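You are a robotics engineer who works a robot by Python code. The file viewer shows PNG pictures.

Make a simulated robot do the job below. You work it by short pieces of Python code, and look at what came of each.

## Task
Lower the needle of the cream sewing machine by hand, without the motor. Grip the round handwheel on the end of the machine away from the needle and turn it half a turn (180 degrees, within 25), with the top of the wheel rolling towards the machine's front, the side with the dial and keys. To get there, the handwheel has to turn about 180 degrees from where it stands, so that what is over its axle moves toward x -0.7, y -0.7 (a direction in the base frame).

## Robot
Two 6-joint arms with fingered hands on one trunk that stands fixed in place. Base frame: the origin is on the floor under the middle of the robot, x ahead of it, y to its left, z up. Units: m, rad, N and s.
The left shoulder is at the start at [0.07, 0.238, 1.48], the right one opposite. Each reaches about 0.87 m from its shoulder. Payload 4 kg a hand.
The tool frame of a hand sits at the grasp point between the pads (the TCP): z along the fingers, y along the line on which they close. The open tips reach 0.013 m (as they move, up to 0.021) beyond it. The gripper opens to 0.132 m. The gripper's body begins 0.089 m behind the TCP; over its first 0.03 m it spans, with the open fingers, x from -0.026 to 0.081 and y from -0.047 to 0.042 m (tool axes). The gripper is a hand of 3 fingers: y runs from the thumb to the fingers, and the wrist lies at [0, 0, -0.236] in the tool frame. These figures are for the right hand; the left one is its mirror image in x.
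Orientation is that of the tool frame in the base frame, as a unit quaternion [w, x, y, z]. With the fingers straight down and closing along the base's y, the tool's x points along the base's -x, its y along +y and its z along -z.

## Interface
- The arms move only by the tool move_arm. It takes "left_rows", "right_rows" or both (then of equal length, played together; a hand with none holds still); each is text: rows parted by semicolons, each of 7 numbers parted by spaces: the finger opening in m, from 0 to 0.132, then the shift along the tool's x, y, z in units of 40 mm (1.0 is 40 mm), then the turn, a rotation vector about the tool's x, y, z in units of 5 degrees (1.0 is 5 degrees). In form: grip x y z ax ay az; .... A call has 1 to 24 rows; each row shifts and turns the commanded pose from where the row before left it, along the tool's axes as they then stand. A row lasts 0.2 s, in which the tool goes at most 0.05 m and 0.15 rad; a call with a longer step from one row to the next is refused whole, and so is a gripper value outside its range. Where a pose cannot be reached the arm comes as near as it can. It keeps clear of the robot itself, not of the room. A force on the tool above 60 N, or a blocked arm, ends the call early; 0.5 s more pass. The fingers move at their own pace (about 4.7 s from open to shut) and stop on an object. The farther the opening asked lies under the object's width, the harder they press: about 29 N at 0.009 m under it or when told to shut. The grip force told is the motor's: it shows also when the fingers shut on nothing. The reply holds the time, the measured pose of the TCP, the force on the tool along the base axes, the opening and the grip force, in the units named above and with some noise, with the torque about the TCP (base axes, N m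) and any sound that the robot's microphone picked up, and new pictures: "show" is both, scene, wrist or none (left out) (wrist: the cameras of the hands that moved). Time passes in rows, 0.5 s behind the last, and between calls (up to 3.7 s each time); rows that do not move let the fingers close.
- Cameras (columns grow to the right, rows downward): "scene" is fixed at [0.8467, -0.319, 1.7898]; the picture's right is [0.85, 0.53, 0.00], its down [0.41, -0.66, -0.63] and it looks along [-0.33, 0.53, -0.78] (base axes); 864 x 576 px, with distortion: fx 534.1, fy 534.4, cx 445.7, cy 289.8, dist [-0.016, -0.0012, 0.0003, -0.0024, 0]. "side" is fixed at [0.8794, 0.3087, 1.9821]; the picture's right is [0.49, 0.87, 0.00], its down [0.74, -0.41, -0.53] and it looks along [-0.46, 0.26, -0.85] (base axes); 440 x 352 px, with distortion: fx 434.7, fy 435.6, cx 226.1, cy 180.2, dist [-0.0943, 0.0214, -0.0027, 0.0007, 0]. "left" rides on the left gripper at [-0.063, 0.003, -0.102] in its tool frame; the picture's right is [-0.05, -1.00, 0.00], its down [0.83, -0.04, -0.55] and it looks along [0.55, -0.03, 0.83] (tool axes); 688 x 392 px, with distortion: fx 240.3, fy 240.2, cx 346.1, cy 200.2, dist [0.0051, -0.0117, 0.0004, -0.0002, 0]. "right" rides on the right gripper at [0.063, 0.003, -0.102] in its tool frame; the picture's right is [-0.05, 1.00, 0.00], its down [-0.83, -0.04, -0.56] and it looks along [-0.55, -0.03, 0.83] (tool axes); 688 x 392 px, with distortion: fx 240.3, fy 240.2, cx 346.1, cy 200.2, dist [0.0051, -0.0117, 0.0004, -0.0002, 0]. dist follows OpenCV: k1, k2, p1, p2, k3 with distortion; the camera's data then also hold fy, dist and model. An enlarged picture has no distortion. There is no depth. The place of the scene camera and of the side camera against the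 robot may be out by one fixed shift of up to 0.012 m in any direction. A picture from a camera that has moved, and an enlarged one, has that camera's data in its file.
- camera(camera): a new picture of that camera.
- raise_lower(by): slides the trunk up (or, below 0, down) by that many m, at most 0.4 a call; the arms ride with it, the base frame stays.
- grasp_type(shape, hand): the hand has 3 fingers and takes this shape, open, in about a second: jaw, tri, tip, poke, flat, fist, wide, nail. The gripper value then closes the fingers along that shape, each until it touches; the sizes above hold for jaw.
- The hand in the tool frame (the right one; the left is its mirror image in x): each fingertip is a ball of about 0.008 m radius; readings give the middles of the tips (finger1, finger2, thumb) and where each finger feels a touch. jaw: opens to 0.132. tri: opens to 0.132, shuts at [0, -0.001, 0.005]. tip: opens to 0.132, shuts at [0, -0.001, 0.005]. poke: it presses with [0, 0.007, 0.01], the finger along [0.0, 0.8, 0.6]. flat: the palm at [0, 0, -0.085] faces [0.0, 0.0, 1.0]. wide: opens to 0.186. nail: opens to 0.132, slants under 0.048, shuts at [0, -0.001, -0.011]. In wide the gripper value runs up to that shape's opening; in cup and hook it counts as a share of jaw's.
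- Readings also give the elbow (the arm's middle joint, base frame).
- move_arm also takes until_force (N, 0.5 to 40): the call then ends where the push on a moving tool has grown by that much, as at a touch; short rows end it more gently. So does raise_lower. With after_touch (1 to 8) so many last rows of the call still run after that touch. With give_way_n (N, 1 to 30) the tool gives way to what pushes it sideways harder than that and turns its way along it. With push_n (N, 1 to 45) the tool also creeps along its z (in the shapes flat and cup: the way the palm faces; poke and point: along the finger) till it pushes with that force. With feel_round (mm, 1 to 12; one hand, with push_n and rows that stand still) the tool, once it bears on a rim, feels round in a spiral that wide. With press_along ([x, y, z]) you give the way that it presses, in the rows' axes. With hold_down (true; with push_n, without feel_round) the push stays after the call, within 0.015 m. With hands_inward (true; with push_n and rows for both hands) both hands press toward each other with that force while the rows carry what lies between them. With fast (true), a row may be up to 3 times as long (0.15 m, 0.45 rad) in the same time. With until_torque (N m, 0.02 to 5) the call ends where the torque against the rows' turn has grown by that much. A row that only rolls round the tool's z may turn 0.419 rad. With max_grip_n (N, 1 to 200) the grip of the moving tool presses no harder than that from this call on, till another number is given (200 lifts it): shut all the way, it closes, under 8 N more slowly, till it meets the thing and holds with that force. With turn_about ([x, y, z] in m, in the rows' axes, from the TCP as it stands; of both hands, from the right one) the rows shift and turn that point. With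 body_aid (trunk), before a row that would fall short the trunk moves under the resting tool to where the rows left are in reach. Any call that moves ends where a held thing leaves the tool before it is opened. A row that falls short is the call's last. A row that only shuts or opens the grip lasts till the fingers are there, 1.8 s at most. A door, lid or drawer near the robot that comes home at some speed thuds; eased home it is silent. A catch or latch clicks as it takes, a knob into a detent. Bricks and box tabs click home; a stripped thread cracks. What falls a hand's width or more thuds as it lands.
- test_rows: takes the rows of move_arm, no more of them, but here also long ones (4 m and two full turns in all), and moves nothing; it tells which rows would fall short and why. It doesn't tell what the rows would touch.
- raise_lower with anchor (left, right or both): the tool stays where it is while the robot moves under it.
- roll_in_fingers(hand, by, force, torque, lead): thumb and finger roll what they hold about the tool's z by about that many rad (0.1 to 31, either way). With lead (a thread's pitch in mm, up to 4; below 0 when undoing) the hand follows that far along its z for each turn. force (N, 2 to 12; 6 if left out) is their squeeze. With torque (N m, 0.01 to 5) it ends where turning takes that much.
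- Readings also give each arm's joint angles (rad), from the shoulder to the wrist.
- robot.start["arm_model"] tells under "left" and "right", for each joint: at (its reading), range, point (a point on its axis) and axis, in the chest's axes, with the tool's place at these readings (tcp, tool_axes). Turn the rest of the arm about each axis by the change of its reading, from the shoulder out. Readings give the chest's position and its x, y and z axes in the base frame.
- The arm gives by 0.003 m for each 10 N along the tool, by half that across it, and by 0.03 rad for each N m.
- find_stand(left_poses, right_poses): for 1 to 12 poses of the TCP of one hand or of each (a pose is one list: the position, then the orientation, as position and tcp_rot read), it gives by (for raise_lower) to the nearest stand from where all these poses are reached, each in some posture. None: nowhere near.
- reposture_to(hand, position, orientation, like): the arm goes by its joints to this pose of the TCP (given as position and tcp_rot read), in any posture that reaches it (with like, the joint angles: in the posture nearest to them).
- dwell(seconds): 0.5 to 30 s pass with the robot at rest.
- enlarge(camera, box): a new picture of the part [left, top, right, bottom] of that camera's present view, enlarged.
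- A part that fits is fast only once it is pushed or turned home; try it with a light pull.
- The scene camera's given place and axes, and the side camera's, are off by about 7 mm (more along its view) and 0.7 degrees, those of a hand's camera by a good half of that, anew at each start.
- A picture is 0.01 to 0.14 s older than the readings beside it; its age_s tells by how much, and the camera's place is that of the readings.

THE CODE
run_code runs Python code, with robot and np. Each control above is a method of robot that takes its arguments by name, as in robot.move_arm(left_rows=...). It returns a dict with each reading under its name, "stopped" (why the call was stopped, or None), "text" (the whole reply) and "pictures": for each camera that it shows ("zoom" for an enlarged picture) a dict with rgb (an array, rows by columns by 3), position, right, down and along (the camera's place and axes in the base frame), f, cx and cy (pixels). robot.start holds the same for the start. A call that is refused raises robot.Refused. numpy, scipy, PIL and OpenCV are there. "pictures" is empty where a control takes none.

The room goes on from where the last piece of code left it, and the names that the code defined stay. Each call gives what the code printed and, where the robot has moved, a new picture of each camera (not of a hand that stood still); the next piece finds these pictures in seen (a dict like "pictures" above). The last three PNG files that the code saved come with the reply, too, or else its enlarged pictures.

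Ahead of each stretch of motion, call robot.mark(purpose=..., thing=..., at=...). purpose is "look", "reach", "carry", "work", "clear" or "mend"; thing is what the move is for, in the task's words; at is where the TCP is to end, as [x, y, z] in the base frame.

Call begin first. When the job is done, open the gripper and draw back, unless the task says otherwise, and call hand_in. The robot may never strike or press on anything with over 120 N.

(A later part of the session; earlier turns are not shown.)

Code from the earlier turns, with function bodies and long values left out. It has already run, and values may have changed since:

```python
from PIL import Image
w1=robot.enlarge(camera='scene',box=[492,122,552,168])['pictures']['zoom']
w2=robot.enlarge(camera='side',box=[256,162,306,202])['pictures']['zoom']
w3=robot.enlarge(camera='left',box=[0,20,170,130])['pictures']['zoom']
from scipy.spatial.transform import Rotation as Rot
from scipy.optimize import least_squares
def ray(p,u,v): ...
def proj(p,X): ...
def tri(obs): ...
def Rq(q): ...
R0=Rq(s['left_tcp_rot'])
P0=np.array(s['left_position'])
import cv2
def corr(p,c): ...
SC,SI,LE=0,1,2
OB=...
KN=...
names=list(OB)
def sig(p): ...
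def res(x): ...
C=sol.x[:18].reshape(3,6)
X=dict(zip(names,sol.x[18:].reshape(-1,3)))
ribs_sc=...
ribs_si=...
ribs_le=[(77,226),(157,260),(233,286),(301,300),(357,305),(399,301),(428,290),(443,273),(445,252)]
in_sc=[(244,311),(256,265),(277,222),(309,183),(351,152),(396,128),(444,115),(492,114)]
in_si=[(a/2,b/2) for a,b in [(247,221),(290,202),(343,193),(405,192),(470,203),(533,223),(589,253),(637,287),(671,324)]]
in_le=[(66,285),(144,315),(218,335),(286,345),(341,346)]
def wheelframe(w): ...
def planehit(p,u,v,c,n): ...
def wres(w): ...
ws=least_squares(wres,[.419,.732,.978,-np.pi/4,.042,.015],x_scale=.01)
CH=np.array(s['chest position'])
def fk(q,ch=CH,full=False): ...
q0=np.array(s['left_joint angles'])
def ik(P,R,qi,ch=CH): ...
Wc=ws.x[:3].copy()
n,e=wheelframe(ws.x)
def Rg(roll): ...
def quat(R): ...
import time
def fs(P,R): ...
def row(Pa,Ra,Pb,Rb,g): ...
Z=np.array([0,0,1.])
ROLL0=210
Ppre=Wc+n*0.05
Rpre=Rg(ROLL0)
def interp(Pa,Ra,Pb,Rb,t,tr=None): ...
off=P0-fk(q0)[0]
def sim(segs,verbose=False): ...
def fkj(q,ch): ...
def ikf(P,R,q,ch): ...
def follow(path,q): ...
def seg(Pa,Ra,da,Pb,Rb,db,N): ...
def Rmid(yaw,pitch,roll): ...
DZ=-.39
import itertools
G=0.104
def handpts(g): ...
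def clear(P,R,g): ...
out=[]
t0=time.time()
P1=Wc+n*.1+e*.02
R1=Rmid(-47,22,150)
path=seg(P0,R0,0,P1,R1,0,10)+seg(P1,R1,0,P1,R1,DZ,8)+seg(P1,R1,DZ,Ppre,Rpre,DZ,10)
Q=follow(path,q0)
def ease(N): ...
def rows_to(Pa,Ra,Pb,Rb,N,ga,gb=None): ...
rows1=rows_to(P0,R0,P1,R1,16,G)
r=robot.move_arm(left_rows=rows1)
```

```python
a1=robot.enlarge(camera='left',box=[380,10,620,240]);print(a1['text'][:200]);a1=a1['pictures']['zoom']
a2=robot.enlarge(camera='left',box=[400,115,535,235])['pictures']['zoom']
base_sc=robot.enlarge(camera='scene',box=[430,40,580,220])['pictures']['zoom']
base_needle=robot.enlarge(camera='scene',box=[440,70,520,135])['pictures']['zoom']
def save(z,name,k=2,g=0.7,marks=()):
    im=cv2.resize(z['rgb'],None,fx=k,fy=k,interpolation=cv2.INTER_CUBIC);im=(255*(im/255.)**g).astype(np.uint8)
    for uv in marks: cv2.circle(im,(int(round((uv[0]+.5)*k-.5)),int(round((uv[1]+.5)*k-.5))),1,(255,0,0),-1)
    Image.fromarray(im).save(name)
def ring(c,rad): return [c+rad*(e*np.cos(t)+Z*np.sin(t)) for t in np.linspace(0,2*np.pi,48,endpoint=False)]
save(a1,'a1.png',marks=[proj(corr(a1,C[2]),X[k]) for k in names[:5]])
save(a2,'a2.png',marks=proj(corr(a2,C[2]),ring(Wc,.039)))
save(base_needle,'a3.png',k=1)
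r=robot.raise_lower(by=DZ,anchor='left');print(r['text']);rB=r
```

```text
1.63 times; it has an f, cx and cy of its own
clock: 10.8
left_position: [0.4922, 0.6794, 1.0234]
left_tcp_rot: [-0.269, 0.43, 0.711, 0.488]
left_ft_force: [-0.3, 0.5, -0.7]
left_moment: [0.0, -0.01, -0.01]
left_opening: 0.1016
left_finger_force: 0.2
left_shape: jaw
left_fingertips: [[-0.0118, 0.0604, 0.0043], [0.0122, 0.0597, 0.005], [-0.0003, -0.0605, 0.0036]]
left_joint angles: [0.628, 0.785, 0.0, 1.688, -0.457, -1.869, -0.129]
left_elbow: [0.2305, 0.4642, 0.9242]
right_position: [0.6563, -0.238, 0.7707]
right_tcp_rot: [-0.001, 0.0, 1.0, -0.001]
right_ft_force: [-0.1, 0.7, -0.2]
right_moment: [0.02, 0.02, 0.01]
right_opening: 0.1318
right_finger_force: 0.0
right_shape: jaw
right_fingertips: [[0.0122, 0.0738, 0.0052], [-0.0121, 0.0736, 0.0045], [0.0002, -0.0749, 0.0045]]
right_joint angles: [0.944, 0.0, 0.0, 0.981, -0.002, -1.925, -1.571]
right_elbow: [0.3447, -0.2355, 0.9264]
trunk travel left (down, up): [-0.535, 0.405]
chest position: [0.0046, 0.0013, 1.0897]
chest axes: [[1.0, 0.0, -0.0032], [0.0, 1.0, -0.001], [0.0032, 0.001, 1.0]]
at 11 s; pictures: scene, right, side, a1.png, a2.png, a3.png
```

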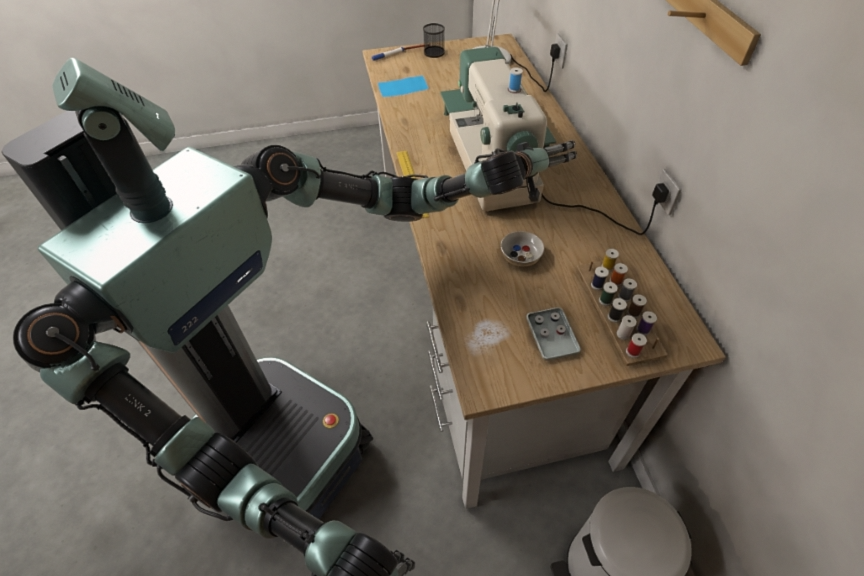

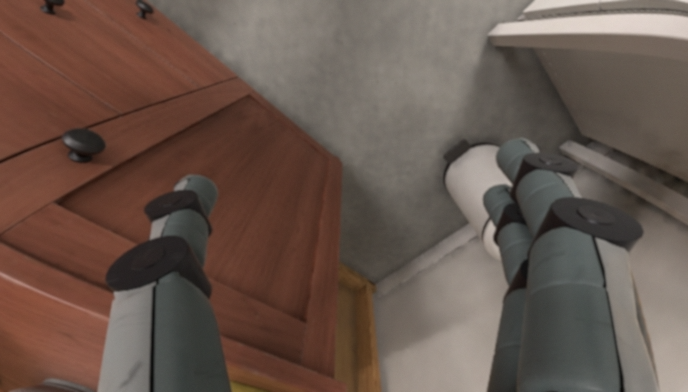

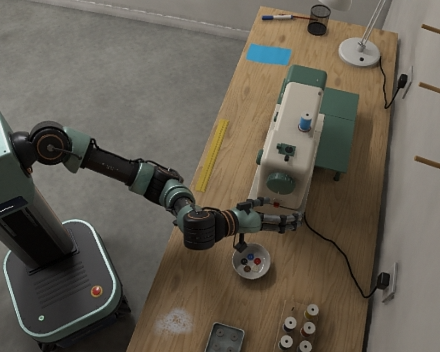

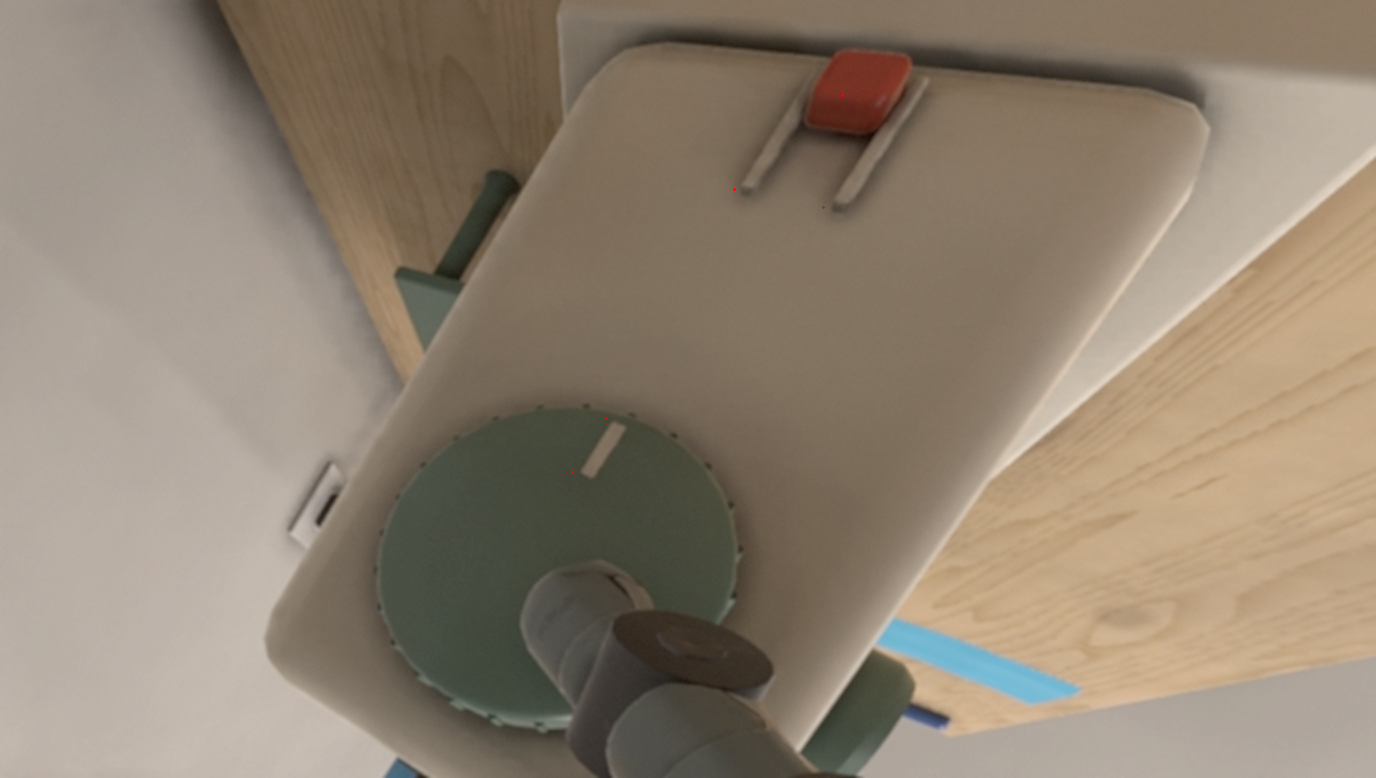

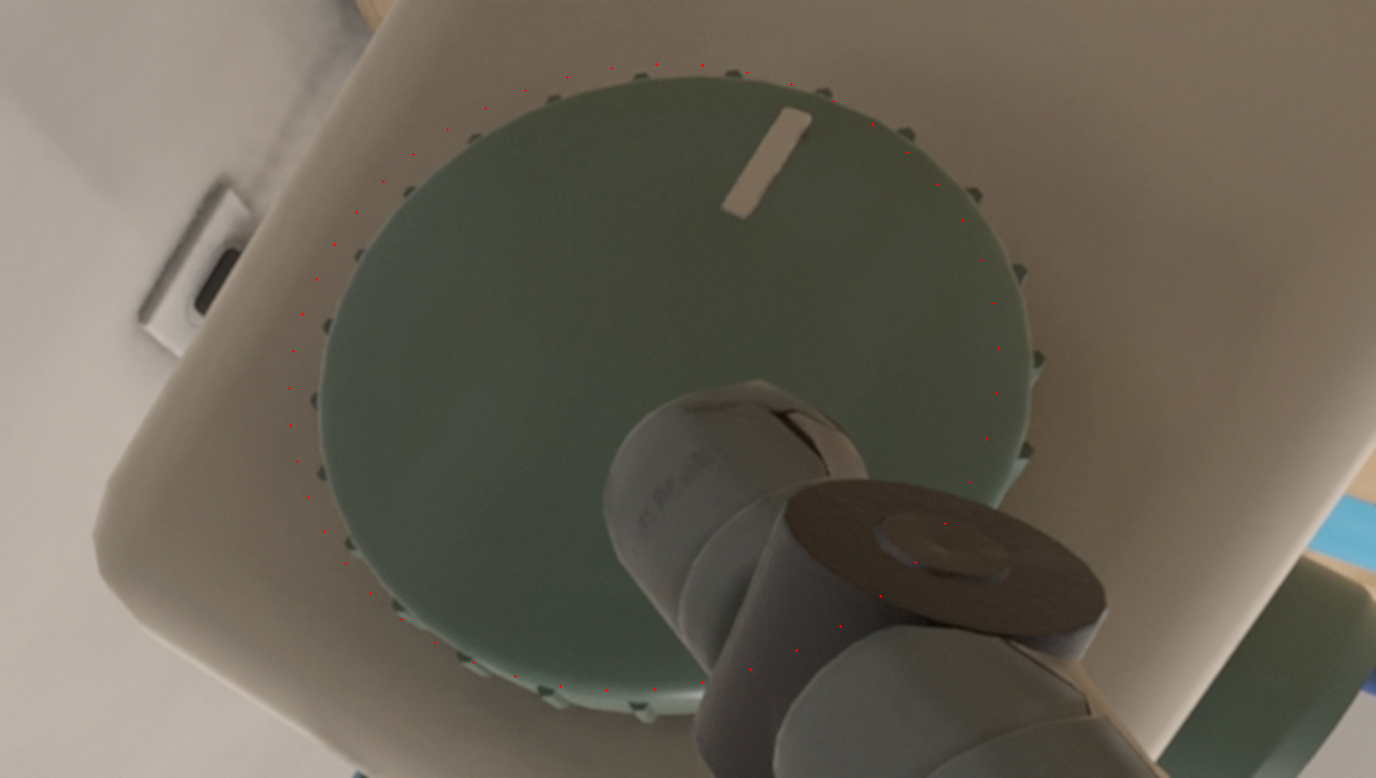

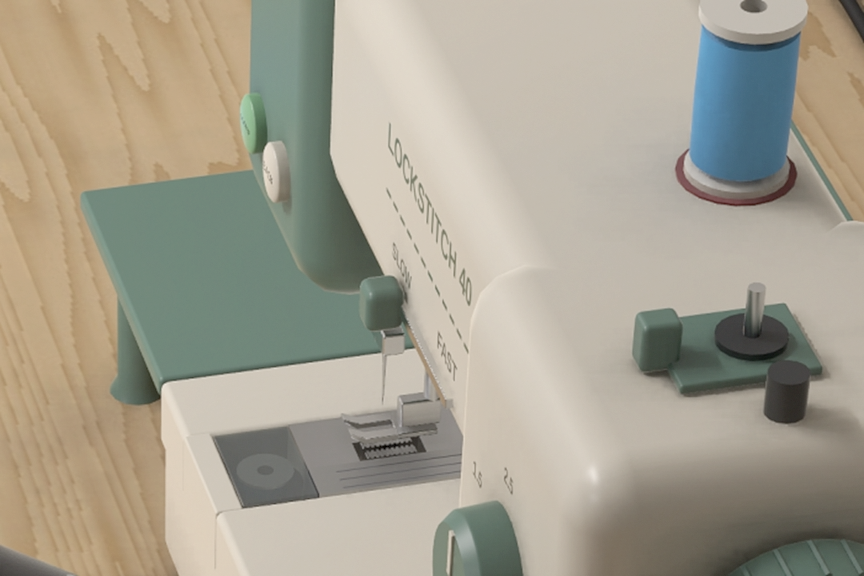

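```python
OB['mark_in'].append((LE,a2,733/2,214/2));OB['mark_out'].append((LE,a2,798/2,112/2))
OB['railF'].append((LE,a1,839/2,204/2));OB['railB'].append((LE,a1,747/2,187/2))
ribs_a2=[(a/2,b/2) for a,b in [(642,77),(734,74),(824,93),(907,134),(975,194),(1021,271),(1038,358),(1026,451),(554,100),(475,139),(410,192),(359,256),(327,326),(315,400),(322,473),(350,544),(398,606),(464,657),(546,692),(638,708)]]
RIB=[(SC,w1,ribs_sc,in_sc),(SI,w2,ribs_si,in_si),(LE,w3,ribs_le,in_le),(LE,a2,ribs_a2,[])]
def bundle():
    views=[];
    for ob in list(OB.values())+[RIB]:
        for o in ob:
            if o[0]==LE and not any(o[1] is v for v in views): views.append(o[1])
    nv=len(views);nx=len(names)
    def cam(c,p,C,V):
        q=corr(p,C[c])
        if c==LE:
            k=[i for i,v in enumerate(views) if v is p]
            if k:q=corr(q,V[k[0]])
        return q
    def res(x):
        C=x[:18].reshape(3,6);Xs=x[18:18+3*nx].reshape(-1,3);w=x[18+3*nx:24+3*nx];V=x[24+3*nx:].reshape(nv,6);r=[]
        for nm,Xi in zip(names,Xs):
            for c,p,u,v in OB[nm]: r+=list((proj(cam(c,p,C,V),Xi)-[u,v])/sig(p))
        for Xi,ob in KN:
            for c,p,u,v in ob:
                z=(Xi-p['position'])@p['along'];r+=list((proj(corr(p,C[c]),Xi)-[u,v])/(0.0015*p['f']/z))
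        nn,ee=wheelframe(w)
        for c,p,po,pi in RIB:
            q=cam(c,p,C,V)
            for L,cc in((po,w[:3]),(pi,w[:3]-nn*w[5])):
                for u,v in L:r.append((np.linalg.norm(planehit(q,u,v,cc,nn)-cc)-w[4])/.0005)
        for c,(a,b) in enumerate([(.008,.008),(.008,.008),(.003,.006)]): r+=list(C[c,:3]/a)+list(C[c,3:]/b)
        r+=list((V/[.0006,.0006,.0006,.002,.002,.002]).ravel())
        return np.array(r)
    x0=np.r_[C.ravel(),np.concatenate([X[k] for k in names]),ws.x,np.zeros(6*nv)]
    so=least_squares(res,x0,x_scale=.01);sd=np.sqrt(np.diag(np.linalg.inv(so.jac.T@so.jac)))
    return so.x[:18].reshape(3,6),dict(zip(names,so.x[18:18+3*nx].reshape(-1,3))),so.x[18+3*nx:24+3*nx],sd[18+3*nx:24+3*nx],so
C,X,w,sdw,so=bundle();print(so.cost,len(so.fun),np.abs(so.fun).max());print(C);print(w,sdw,np.degrees(w[3]))
Wc=w[:3].copy();n,e=wheelframe(w)
for k in names[:5]:d=X[k]-Wc;print(k,np.array([d@n,d@e,d[2]]))
print(X['rul_nf'],X['bblue'])
Pc=np.array(rB['left_position']);Rc=Rq(rB['left_tcp_rot'])
Ppre=Wc+n*.045;Rpre=Rg(ROLL0);Pg=Wc-n*.001
rows2=rows_to(Pc,Rc,Ppre,Rpre,13,G)
print(min(clear(p,r_,G) for p,r_,d in seg(Pc,Rc,0,Ppre,Rpre,0,10)))
print(robot.test_rows(left_rows=rows2+'; '+row(Ppre,Rpre,Pg,Rpre,G)+'; 0.1 0 0 0 0 0 -9'*4+'; 0.1 0 0 0 0 0 -3; 0.1 0 0 -1.5 0 0 0')['text'])
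```

```text
25.365239695134115 232 1.514909240497117
[[-0.0046 -0.0065  0.0107  0.0003 -0.0029  0.0058]
 [ 0.0023  0.0003  0.0081  0.0041 -0.0017 -0.004 ]
 [-0.0028 -0.001   0.0025  0.0021 -0.007  -0.0005]]
[ 0.411   0.7358  0.9735 -0.785   0.0388  0.016 ] [0.0007 0.0013 0.001  0.0055 0.0002 0.0002] -44.97816156064468
mark_in [ 0.0066 -0.0002 -0.0202]
mark_out [ 0.0055 -0.0001 -0.0339]
red [-0.016  -0.0013 -0.1308]
railF [-0.0212 -0.0106 -0.108 ]
railB [-0.0218  0.0096 -0.1085]
[0.1867 0.576  0.7515] [0.476  0.6172 0.7555]
0.024016781194098148
every row is in reach
left fingertips at the last pose, as now bent (base frame): [[0.412, 0.658, 1.0], [0.408, 0.654, 0.977], [0.493, 0.738, 0.958]]
at 11 s; pictures: scene, side
```

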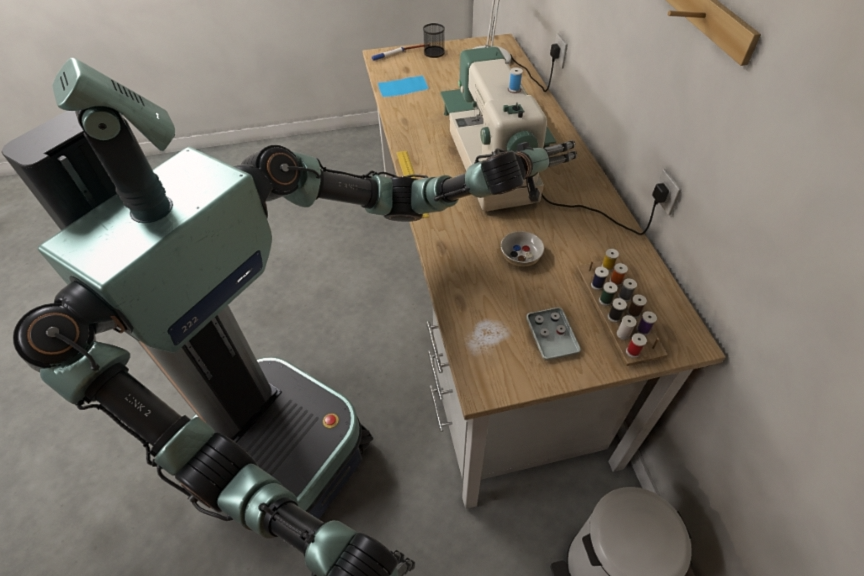

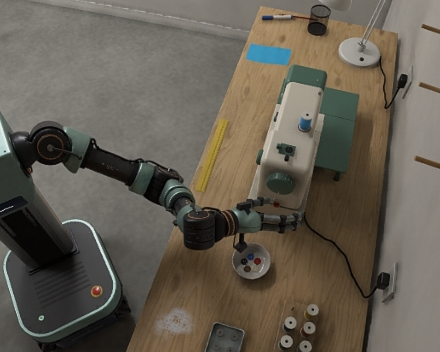

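```python
robot.mark(purpose='reach',thing='handwheel of the sewing machine',at=[float(v) for v in Pg])
r=robot.move_arm(left_rows=rows2);rC=r
def rep(r):
    P=np.array(r['left_position']);R=Rq(r['left_tcp_rot']);d=P-Wc;f=np.array(r['left_ft_force']);m=np.array(r['left_moment'])
    print('stopped',r['stopped'],'abz',np.array([d@n,d@e,d[2]]),'tilt e,z',np.array([R[:,2]@e,R[2,2]]),'roll',round(float(np.degrees(np.arctan2(R[:,0]@Rg(0)[:,1],R[:,0]@Rg(0)[:,0]))%360),1),'F',np.array([f@n,f@e,f[2]]).round(1),'M',np.array([m@n,m@e,m[2]]).round(2))
    print('\n'.join(l for l in r['text'].split('\n') if not l.startswith(('right','chest','trunk'))))
    return P,R
Pc,Rc=rep(r)
c1=robot.enlarge(camera='left',box=[250,70,450,240])['pictures']['zoom']
save(c1,'c1.png',marks=proj(corr(c1,C[2]),ring(Wc,.0388)))
c2=robot.enlarge(camera='side',box=[230,155,320,235])['pictures']['zoom']
save(c2,'c2.png',marks=[proj(corr(c2,C[1]),Pc+Rc@np.array(t)) for t in r['left_fingertips']])
```

```text
stopped None abz [ 0.0466  0.0012 -0.0001] tilt e,z [-0.0036  0.0033] roll 209.7 F [-0.8  0.4  0. ] M [ 0.01 -0.01  0.  ]
clock: 13.6
left_position: [0.4448, 0.7037, 0.9734]
left_tcp_rot: [0.702, -0.427, -0.562, -0.093]
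left_ft_force: [-0.3, 0.9, 0.0]
left_moment: [0.0, -0.02, 0.0]
left_opening: 0.1016
left_finger_force: 0.0
left_shape: jaw
left_fingertips: [[-0.0118, 0.0604, 0.0043], [0.0122, 0.0597, 0.005], [-0.0003, -0.0605, 0.0036]]
left_joint angles: [1.033, 0.52, 0.0, 0.579, -1.349, -1.925, -0.618]
left_elbow: [0.323, 0.3957, 0.9725]
left joints allow a turn about the tool's z of: [2.269, -3.491]
at 14 s; pictures: scene, left, side, c1.png, c2.png
```

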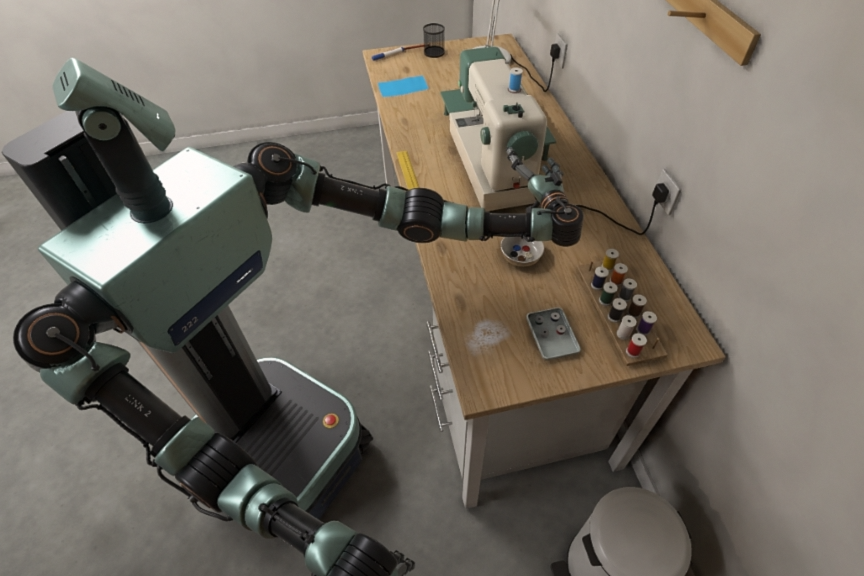

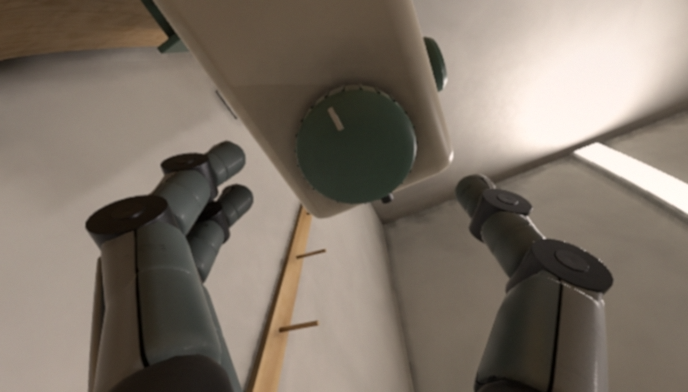

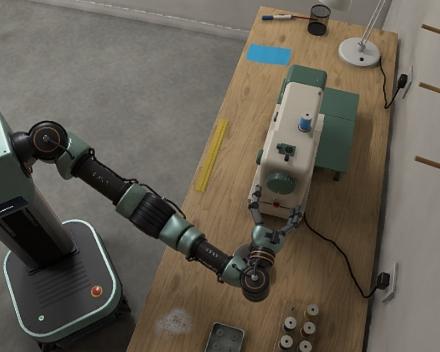

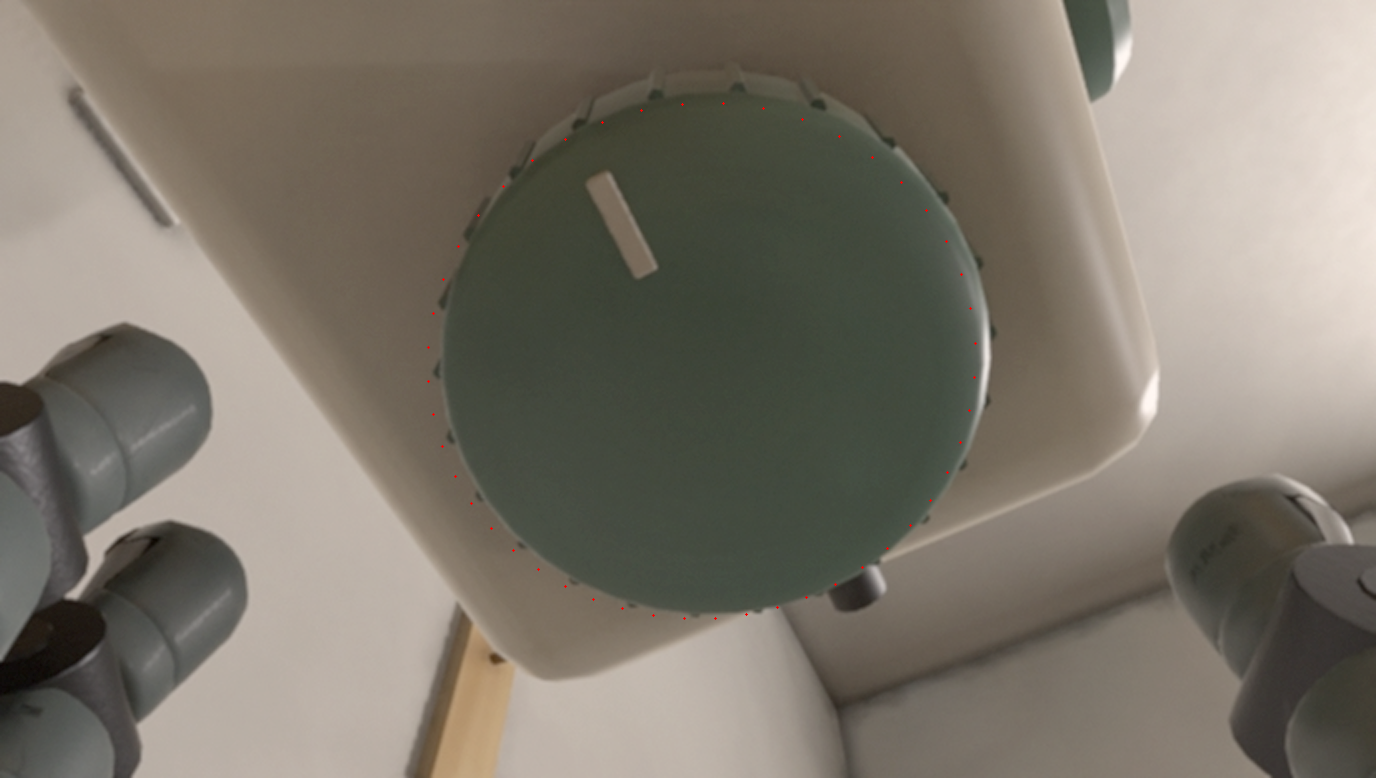

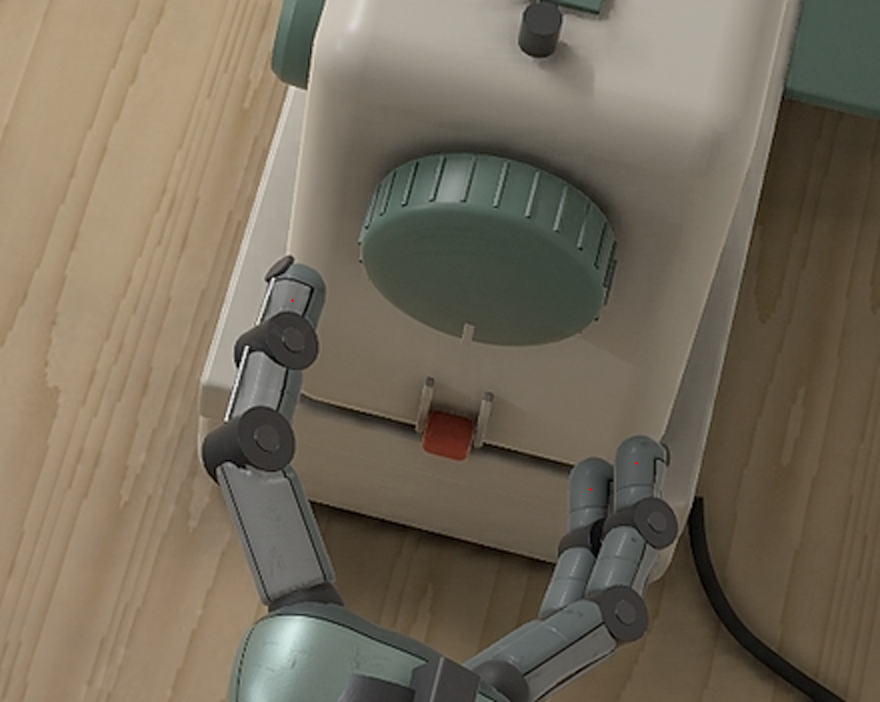

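```python
ribs_c1=[(a/2,b/2) for a,b in [(656,93),(739,86),(819,103),(889,141),(944,197),(980,263),(994,332),(989,401),(965,465),(927,520),(879,563),(758,610),(696,616),(633,606),(573,582),(521,546),(478,497),(449,438),(436,371),(442,301),(469,233),(516,171),(580,122)]]
RIB.append((LE,c1,ribs_c1,[]))
OB['mark_in'].append((LE,c1,648/2,273/2));OB['mark_out'].append((LE,c1,597/2,177/2))
T=[Pc+Rc@np.array(t) for t in [[-.012,.060,.0047],[.012,.060,.0047],[0,-.0607,.0038]]]
KN+=[(T[0],[(SI,c2,591/2,482/2),(LE,c1,150/2,400/2)]),(T[1],[(SI,c2,639/2,459/2),(LE,c1,195/2,585/2)]),(T[2],[(SI,c2,300/2,288/2),(LE,c1,1237/2,548/2)])]
print([proj(corr(c1,C[2]),t)*2 for t in T])
Wold=Wc.copy()
C,X,w,sdw,so=bundle();print(so.cost,len(so.fun),np.abs(so.fun).max());print(C);print(w,sdw,np.degrees(w[3]))
d=w[:3]-Wold;print('shift abz',d@n,d@e,d[2])
print([proj(corr(c1,C[2]),t)*2 for t in T],[proj(corr(c2,C[1]),t)*2 for t in T])
print(so.x[24+3*len(names):].reshape(-1,6))
```

```text
[array([131.524 , 425.5408]), array([177.2554, 614.5168]), array([1239.161 ,  580.0575])]
43.13158940564923 277 2.010578724432326
[[-0.0047 -0.0086  0.0115 -0.0015 -0.0031  0.0058]
 [ 0.0033 -0.0009  0.0099  0.0024 -0.0034 -0.0036]
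 [-0.0039  0.0003  0.0028  0.0054 -0.0028  0.0026]]
[ 0.4113  0.734   0.974  -0.7846  0.0388  0.0159] [0.0004 0.0007 0.0006 0.0051 0.0001 0.0002] -44.95144507271309
shift abz 0.0015035572591192885 -0.0010612648824164168 0.000497147203859738
[array([134.6343, 417.1608]), array([179.9576, 608.0482]), array([1243.8112,  569.8474])] [array([592.6577, 484.6857]), array([639.7795, 462.0247]), array([295.7578, 295.6909])]
[[ 0.0001  0.     -0.0001 -0.0008  0.0002 -0.0005]
 [-0.0002 -0.0006 -0.0005  0.0019 -0.0001 -0.0001]
 [-0.0003  0.0003  0.0012 -0.0007 -0.0008  0.0001]
 [-0.     -0.      0.      0.0001 -0.0002 -0.0001]
 [ 0.0002 -0.     -0.      0.0002  0.0008  0.0007]
 [-0.     -0.0002 -0.0001  0.0007 -0.0003  0.0003]]
at 14 s; pictures: none, as the robot has not moved
```

```python
Wc=w[:3].copy();n,e=wheelframe(w);Pg=Wc-n*.003;Rgr=Rg(ROLL0)
robot.mark(purpose='reach',thing='handwheel of the sewing machine',at=[float(v) for v in Pg])
r=robot.move_arm(left_rows=rows_to(Pc,Rc,Pg,Rgr,7,.094));Pc,Rc=rep(r)
d=Pc-Pg
if r['stopped'] is None and np.linalg.norm(r['left_ft_force'])<3 and np.linalg.norm(d)<.0025:
    r=robot.move_arm(left_rows='0.064 0 0 0 0 0 0; 0.064 0 0 0 0 0 0; 0.064 0 0 0 0 0 0',max_grip_n=22);Pc,Rc=rep(r)
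d1=robot.enlarge(camera='side',box=[240,150,320,220])['pictures']['zoom'];save(d1,'d1.png')
d2=robot.enlarge(camera='left',box=[180,60,520,330])['pictures']['zoom'];save(d2,'d2.png',marks=proj(corr(d2,C[2]),ring(Wc,.0388)))
```

```text
stopped None abz [-0.0023 -0.0005 -0.0019] tilt e,z [-0.0003  0.0016] roll 210.0 F [-0.5 -0.2 -0.7] M [0.   0.01 0.02]
clock: 15.8
left_position: [0.4094, 0.7353, 0.9721]
left_tcp_rot: [0.702, -0.43, -0.561, -0.092]
left_ft_force: [-0.5, 0.2, -0.7]
left_moment: [0.01, 0.01, 0.02]
left_opening: 0.0921
left_finger_force: 0.0
left_shape: jaw
left_fingertips: [[-0.0117, 0.0549, 0.0049], [0.0122, 0.0558, 0.0052], [0.0002, -0.0563, 0.0036]]
left_joint angles: [0.892, 0.618, 0.0, 0.761, -1.255, -1.913, -0.7]
left_elbow: [0.2927, 0.424, 0.9517]
left joints allow a turn about the tool's z of: [2.269, -3.665]
stopped None abz [-0.0027 -0.     -0.0025] tilt e,z [0.0033 0.0007] roll 210.0 F [-1.3  2.8 -0.2] M [-0.01 -0.06 -0.05]
clock: 17.6
left_position: [0.4094, 0.7359, 0.9715]
left_tcp_rot: [0.701, -0.431, -0.56, -0.093]
left_ft_force: [1.0, 2.9, -0.2]
left_mean force: [0.76, 0.9, -0.04]
left_moment: [-0.05, -0.04, -0.05]
left_opening: 0.0666
left_finger_force: 8.4
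left_shape: jaw
left_fingertips: [[-0.0121, 0.0389, 0.0048], [0.0116, 0.0395, 0.0049], [-0.0006, -0.0439, 0.0038]]
left_touch: [[-0.0097, 0.033, 0.0061], [0.0113, 0.0349, 0.0066], [-0.0002, -0.0374, 0.0047]]
left_joint angles: [0.887, 0.618, 0.0, 0.771, -1.251, -1.915, -0.703]
left_elbow: [0.2888, 0.4212, 0.951]
left joints allow a turn about the tool's z of: [2.269, -3.665]
at 18 s; pictures: scene, left, side, d1.png, d2.png
```

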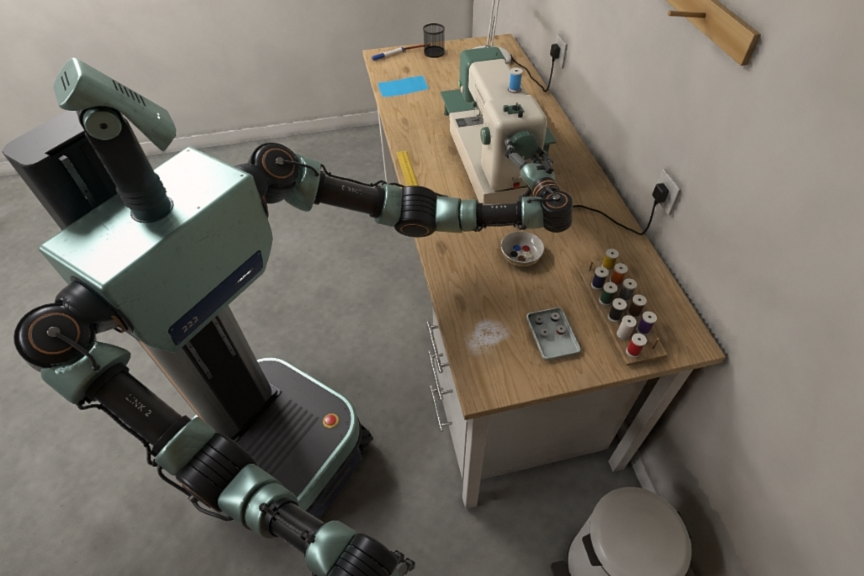

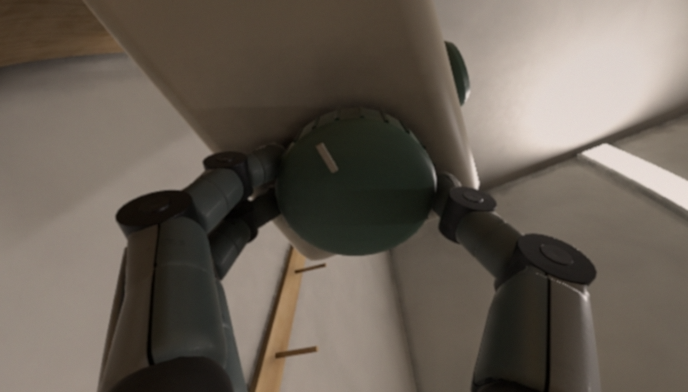

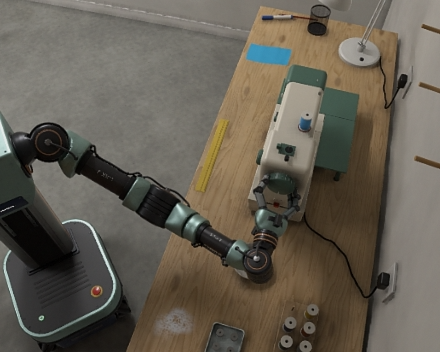

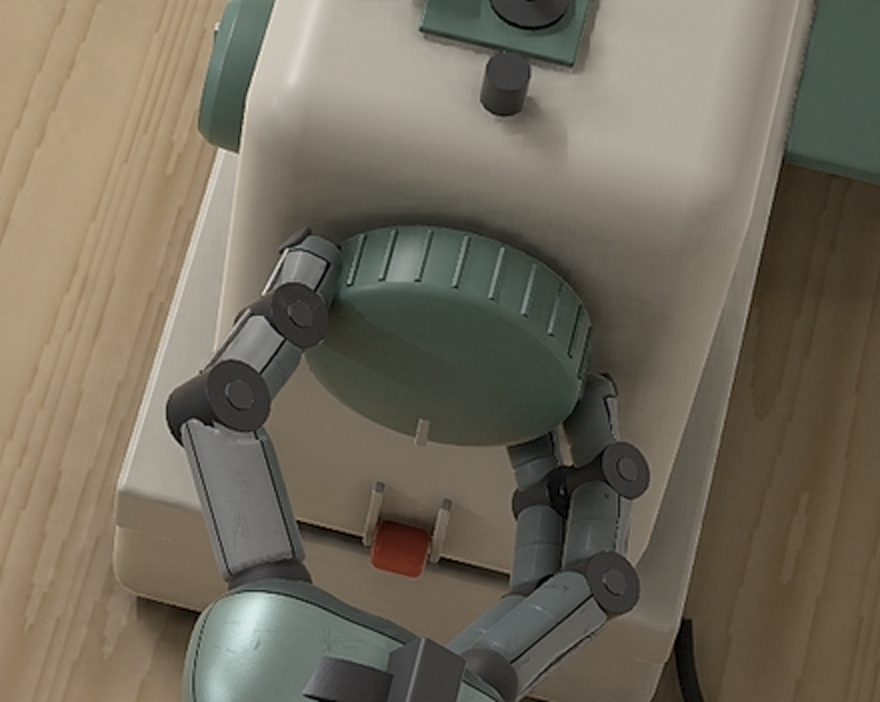

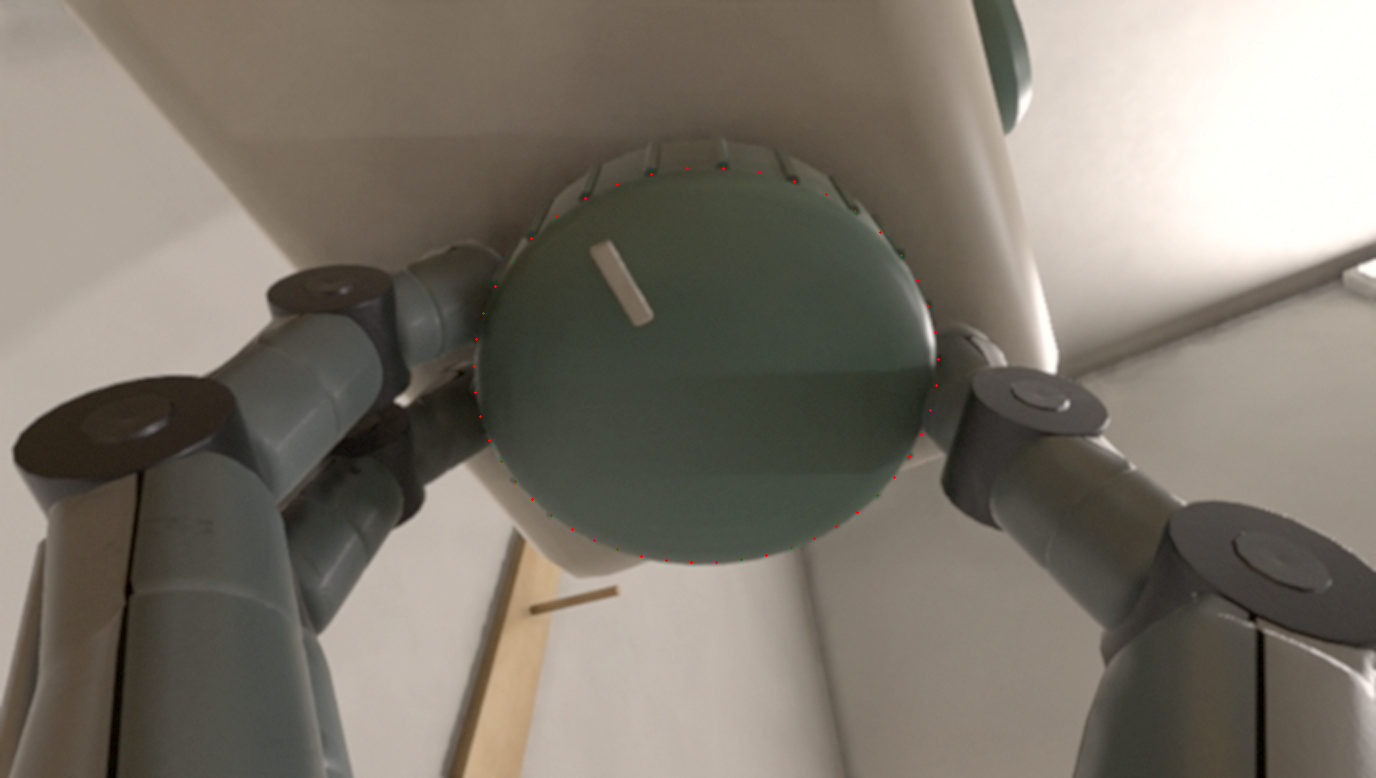

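```python
print('top moves toward',np.cross(-Rc[:,2],Z))
robot.mark(purpose='work',thing='handwheel of the sewing machine',at=[float(v) for v in Pg+Z*.002])
r=robot.move_arm(left_rows='0.055 0 0 0 0 0 0',max_grip_n=25);Pc,Rc=rep(r)
if r['stopped'] is None and r['left_finger_force']>15:
    st=np.diff(np.r_[0,ease(24)])*-181/5;print(st.round(2))
    r=robot.move_arm(left_rows='; '.join(f'0.055 0 0 0 0 0 {a:.4f}' for a in st),turn_about=[0.0018,-0.0009,0],until_torque=1.2);Pc,Rc=rep(r)
d1=robot.enlarge(camera='side',box=[240,150,320,220])['pictures']['zoom'];save(d1,'d1.png')
d2=robot.enlarge(camera='left',box=[180,60,520,330])['pictures']['zoom'];save(d2,'d2.png',marks=proj(corr(d2,C[2]),ring(Wc,.0388)))
d3=robot.enlarge(camera='scene',box=[440,70,520,135])['pictures']['zoom'];save(d3,'d3.png',k=1)
```

```text
top moves toward [-0.7088 -0.7054  0.    ]
stopped None abz [-0.0026  0.     -0.0026] tilt e,z [ 0.0044 -0.0002] roll 210.1 F [-0.8  4.  -0.2] M [ 0.01 -0.06 -0.07]
clock: 18.2
left_position: [0.4095, 0.7359, 0.9714]
left_tcp_rot: [0.701, -0.432, -0.56, -0.093]
left_ft_force: [2.3, 3.4, -0.2]
left_mean force: [2.0, 3.15, 0.34]
left_moment: [-0.03, -0.05, -0.07]
left_opening: 0.0647
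left_finger_force: 24.9
left_shape: jaw
left_fingertips: [[-0.012, 0.0382, 0.0047], [0.0116, 0.0395, 0.0049], [-0.0006, -0.0439, 0.0038]]
left_touch: [[-0.0108, 0.0331, 0.0058], [0.0107, 0.0349, 0.006], [0.0, -0.0382, 0.005]]
left_joint angles: [0.885, 0.618, 0.0, 0.773, -1.25, -1.915, -0.705]
left_elbow: [0.2888, 0.4212, 0.951]
left joints allow a turn about the tool's z of: [2.269, -3.665]
[-0.39 -1.03 -1.67 -1.67 -1.67 -1.67 -1.67 -1.67 -1.67 -1.67 -1.67 -1.67 -1.67 -1.67 -1.67 -1.67 -1.67 -1.67 -1.67 -1.67 -1.67 -1.67 -1.03 -0.39]
stopped None abz [-0.0029 -0.0009  0.0041] tilt e,z [-0.0019 -0.0004] roll 29.1 F [ 3.3  3.  -0.8] M [-0.07  0.    0.08]
clock: 23.3
left_position: [0.4086, 0.7354, 0.9781]
left_tcp_rot: [0.097, -0.565, 0.425, 0.7]
left_ft_force: [4.4, -0.2, -0.8]
left_moment: [-0.05, 0.05, 0.08]
left_opening: 0.0643
left_finger_force: 24.6
left_shape: jaw
left_fingertips: [[-0.0122, 0.0375, 0.0058], [0.0114, 0.039, 0.0049], [-0.0006, -0.0439, 0.0038]]
left_touch: [[-0.0093, 0.0333, 0.0066], [0.01, 0.0339, 0.0057], [-0.0002, -0.0375, 0.0046]]
left_joint angles: [0.895, 0.621, 0.0, 0.775, -1.255, -1.916, 2.442]
left_elbow: [0.2921, 0.4223, 0.9528]
left joints allow a turn about the tool's z of: [5.411, -0.524]
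at 23 s; pictures: scene, left, side, d1.png, d2.png, d3.png
```

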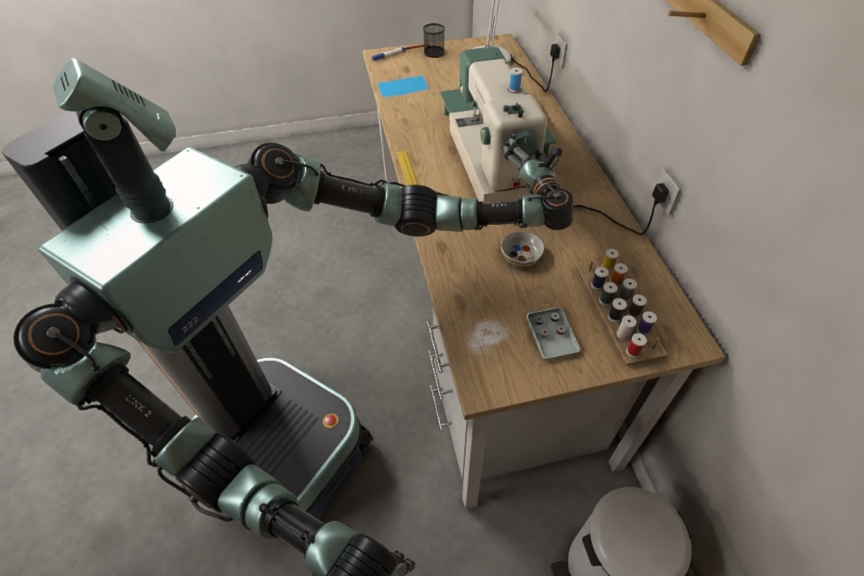

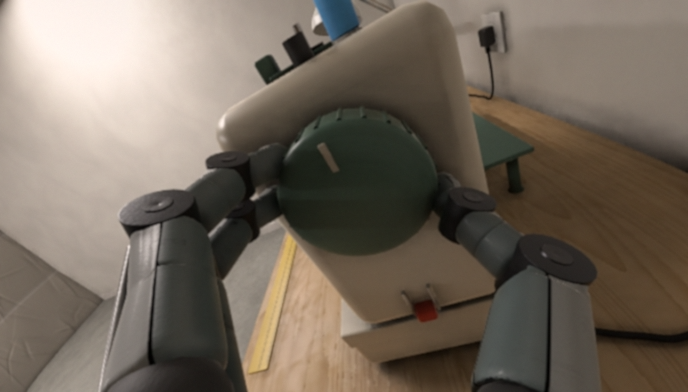

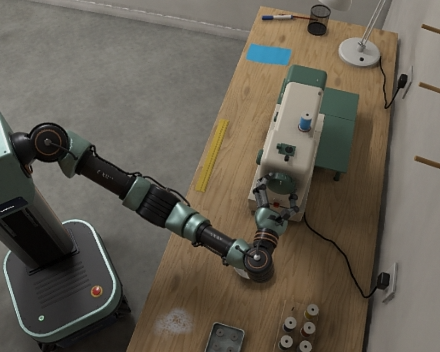

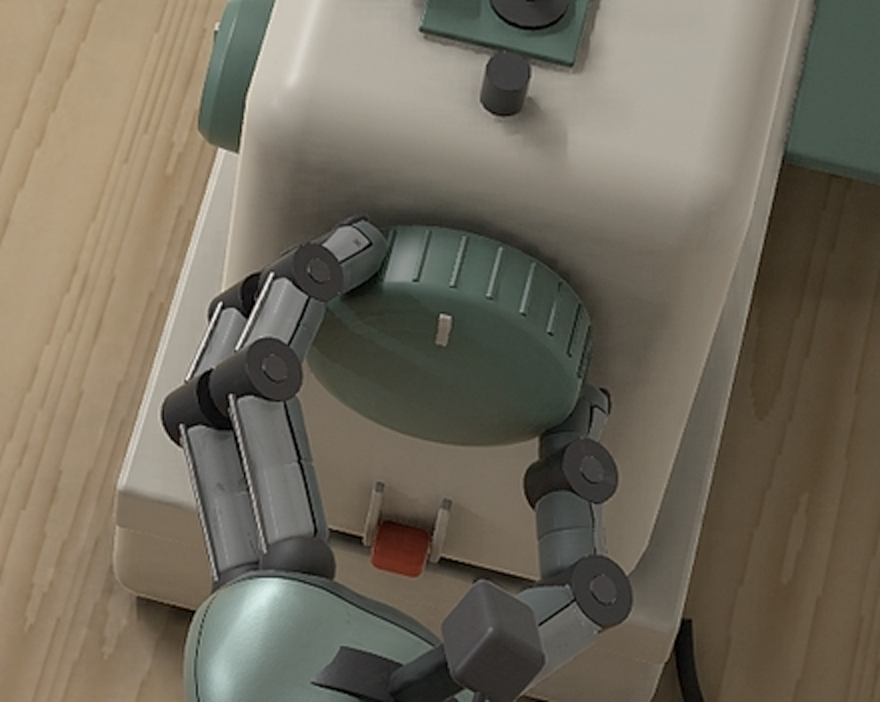

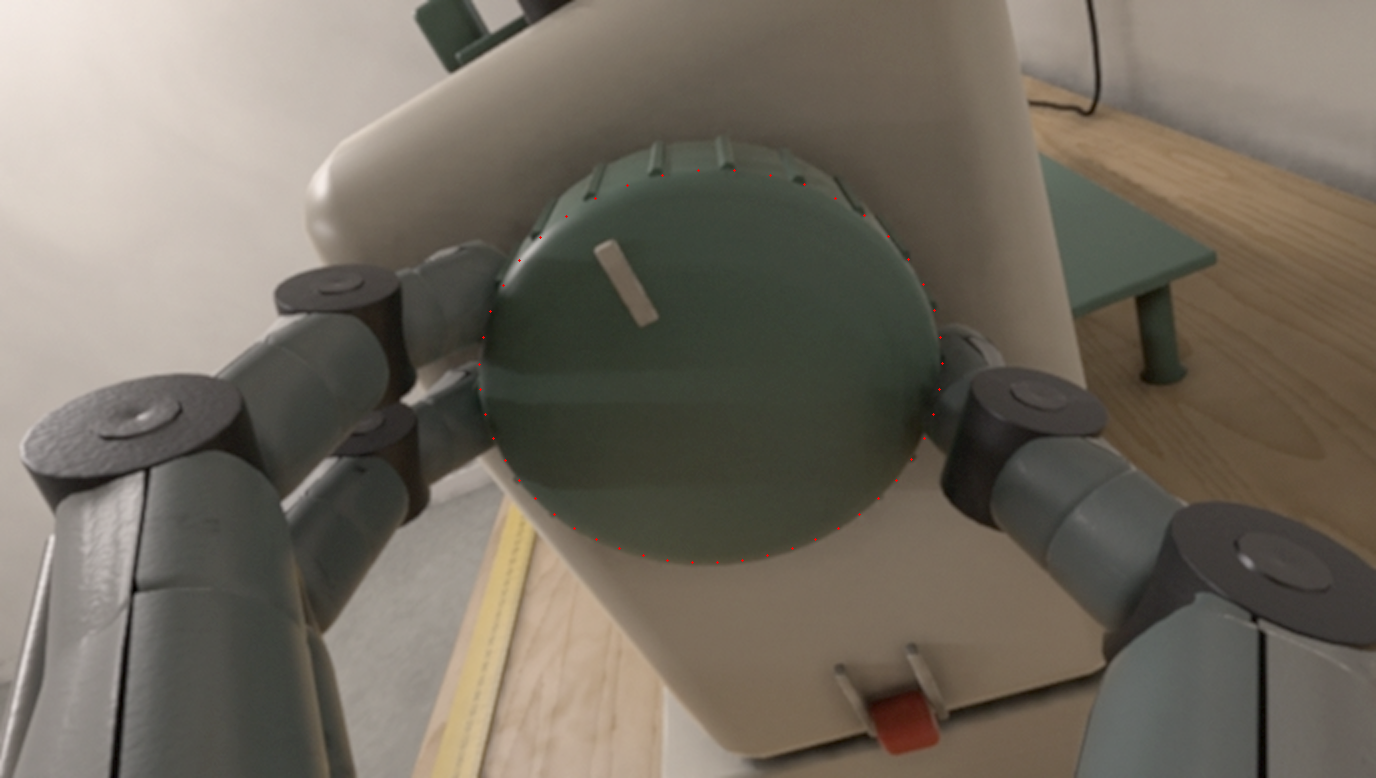

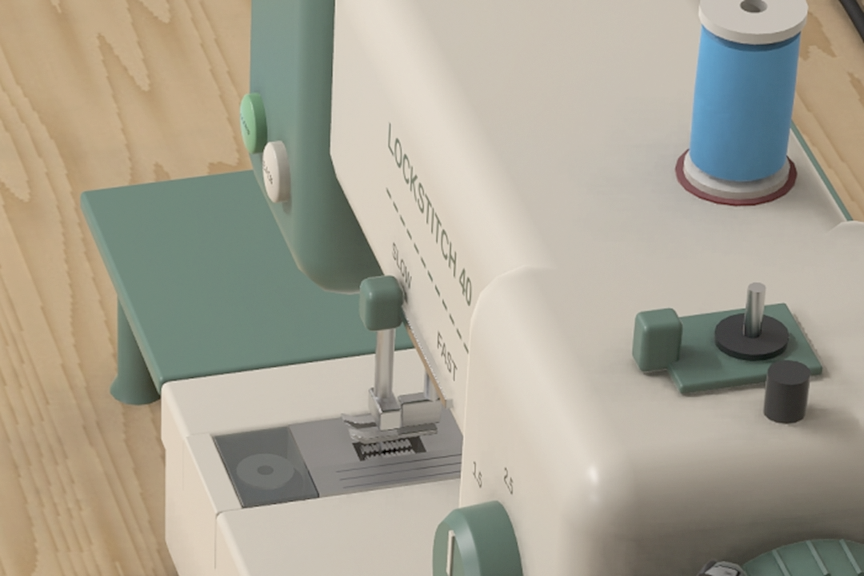

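```python
Pe=Pc+n*.11;Re=Rot.from_rotvec(Z*np.radians(-14)).as_matrix()@Rc
L=['0.1 0 0 0 0 0 0'];p,rr=Pc,Rc
for t in ease(9):
    p2,r2=interp(Pc,Rc,Pe,Re,t,t*t);L.append(row(p,rr,p2,r2,.132));p,rr=p2,r2
rows3='; '.join(L);tt=robot.test_rows(left_rows=rows3)['text'];print(tt)
if tt.startswith('every row'):
    robot.mark(purpose='clear',thing='handwheel of the sewing machine',at=[float(v) for v in Pe])
    r=robot.move_arm(left_rows=rows3);Pc,Rc=rep(r)
    f1=robot.enlarge(camera='side',box=[256,162,306,202])['pictures']['zoom'];save(f1,'f1.png')
    f2=robot.enlarge(camera='scene',box=[492,122,552,168])['pictures']['zoom'];save(f2,'f2.png',k=1)
    f3=robot.enlarge(camera='scene',box=[440,70,520,135])['pictures']['zoom'];save(f3,'f3.png',k=1)
    # angle of the white mark on the wheel's face, before and after
    def markang(z,c):
        q=corr(z,C[c]);g=z['rgb'][...,0].astype(float);A=np.arange(0,360,.5);sc_=[]
        for a in np.radians(A):
            uv=proj(q,[Wc+n*.0055+rad*(Z*np.cos(a)-e*np.sin(a)) for rad in np.linspace(.022,.031,10)]).round().astype(int)
            sc_.append(g[uv[:,1],uv[:,0]].mean())
        sc_=np.array(sc_);wt=np.maximum(0,sc_-(sc_.max()+np.median(sc_))/2)
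        return round(float(np.degrees(np.angle((wt*np.exp(1j*np.radians(A))).sum()))),1)
    print('scene before/after',markang(w1,0),markang(f2,0),'side',markang(w2,1),markang(f1,1))
```

```text
every row is in reach
left fingertips at the last pose, as now bent (base frame): [[0.461, 0.649, 1.006], [0.45, 0.642, 0.986], [0.517, 0.681, 0.957]]
stopped None abz [ 0.1076 -0.0037  0.0018] tilt e,z [ 0.2425 -0.0019] roll 28.6 F [-0.2  0.9 -0.4] M [ 0.03 -0.01  0.  ]
clock: 26.9
left_position: [0.4849, 0.6554, 0.9758]
left_tcp_rot: [0.181, -0.508, 0.493, 0.683]
left_ft_force: [0.5, 0.8, -0.4]
left_moment: [0.01, -0.03, 0.0]
left_opening: 0.1321
left_finger_force: 0.1
left_shape: jaw
left_fingertips: [[-0.0119, 0.0738, 0.005], [0.0126, 0.0747, 0.0062], [0.0003, -0.0745, 0.0039]]
left_joint angles: [0.824, 0.431, 0.0, 1.009, -1.358, -1.864, 2.325]
left_elbow: [0.3049, 0.3713, 0.9147]
left joints allow a turn about the tool's z of: [5.236, -0.524]
scene before/after 180.0 6.8 side 179.0 1.0
at 27 s; pictures: scene, left, side, f1.png, f2.png, f3.png
```

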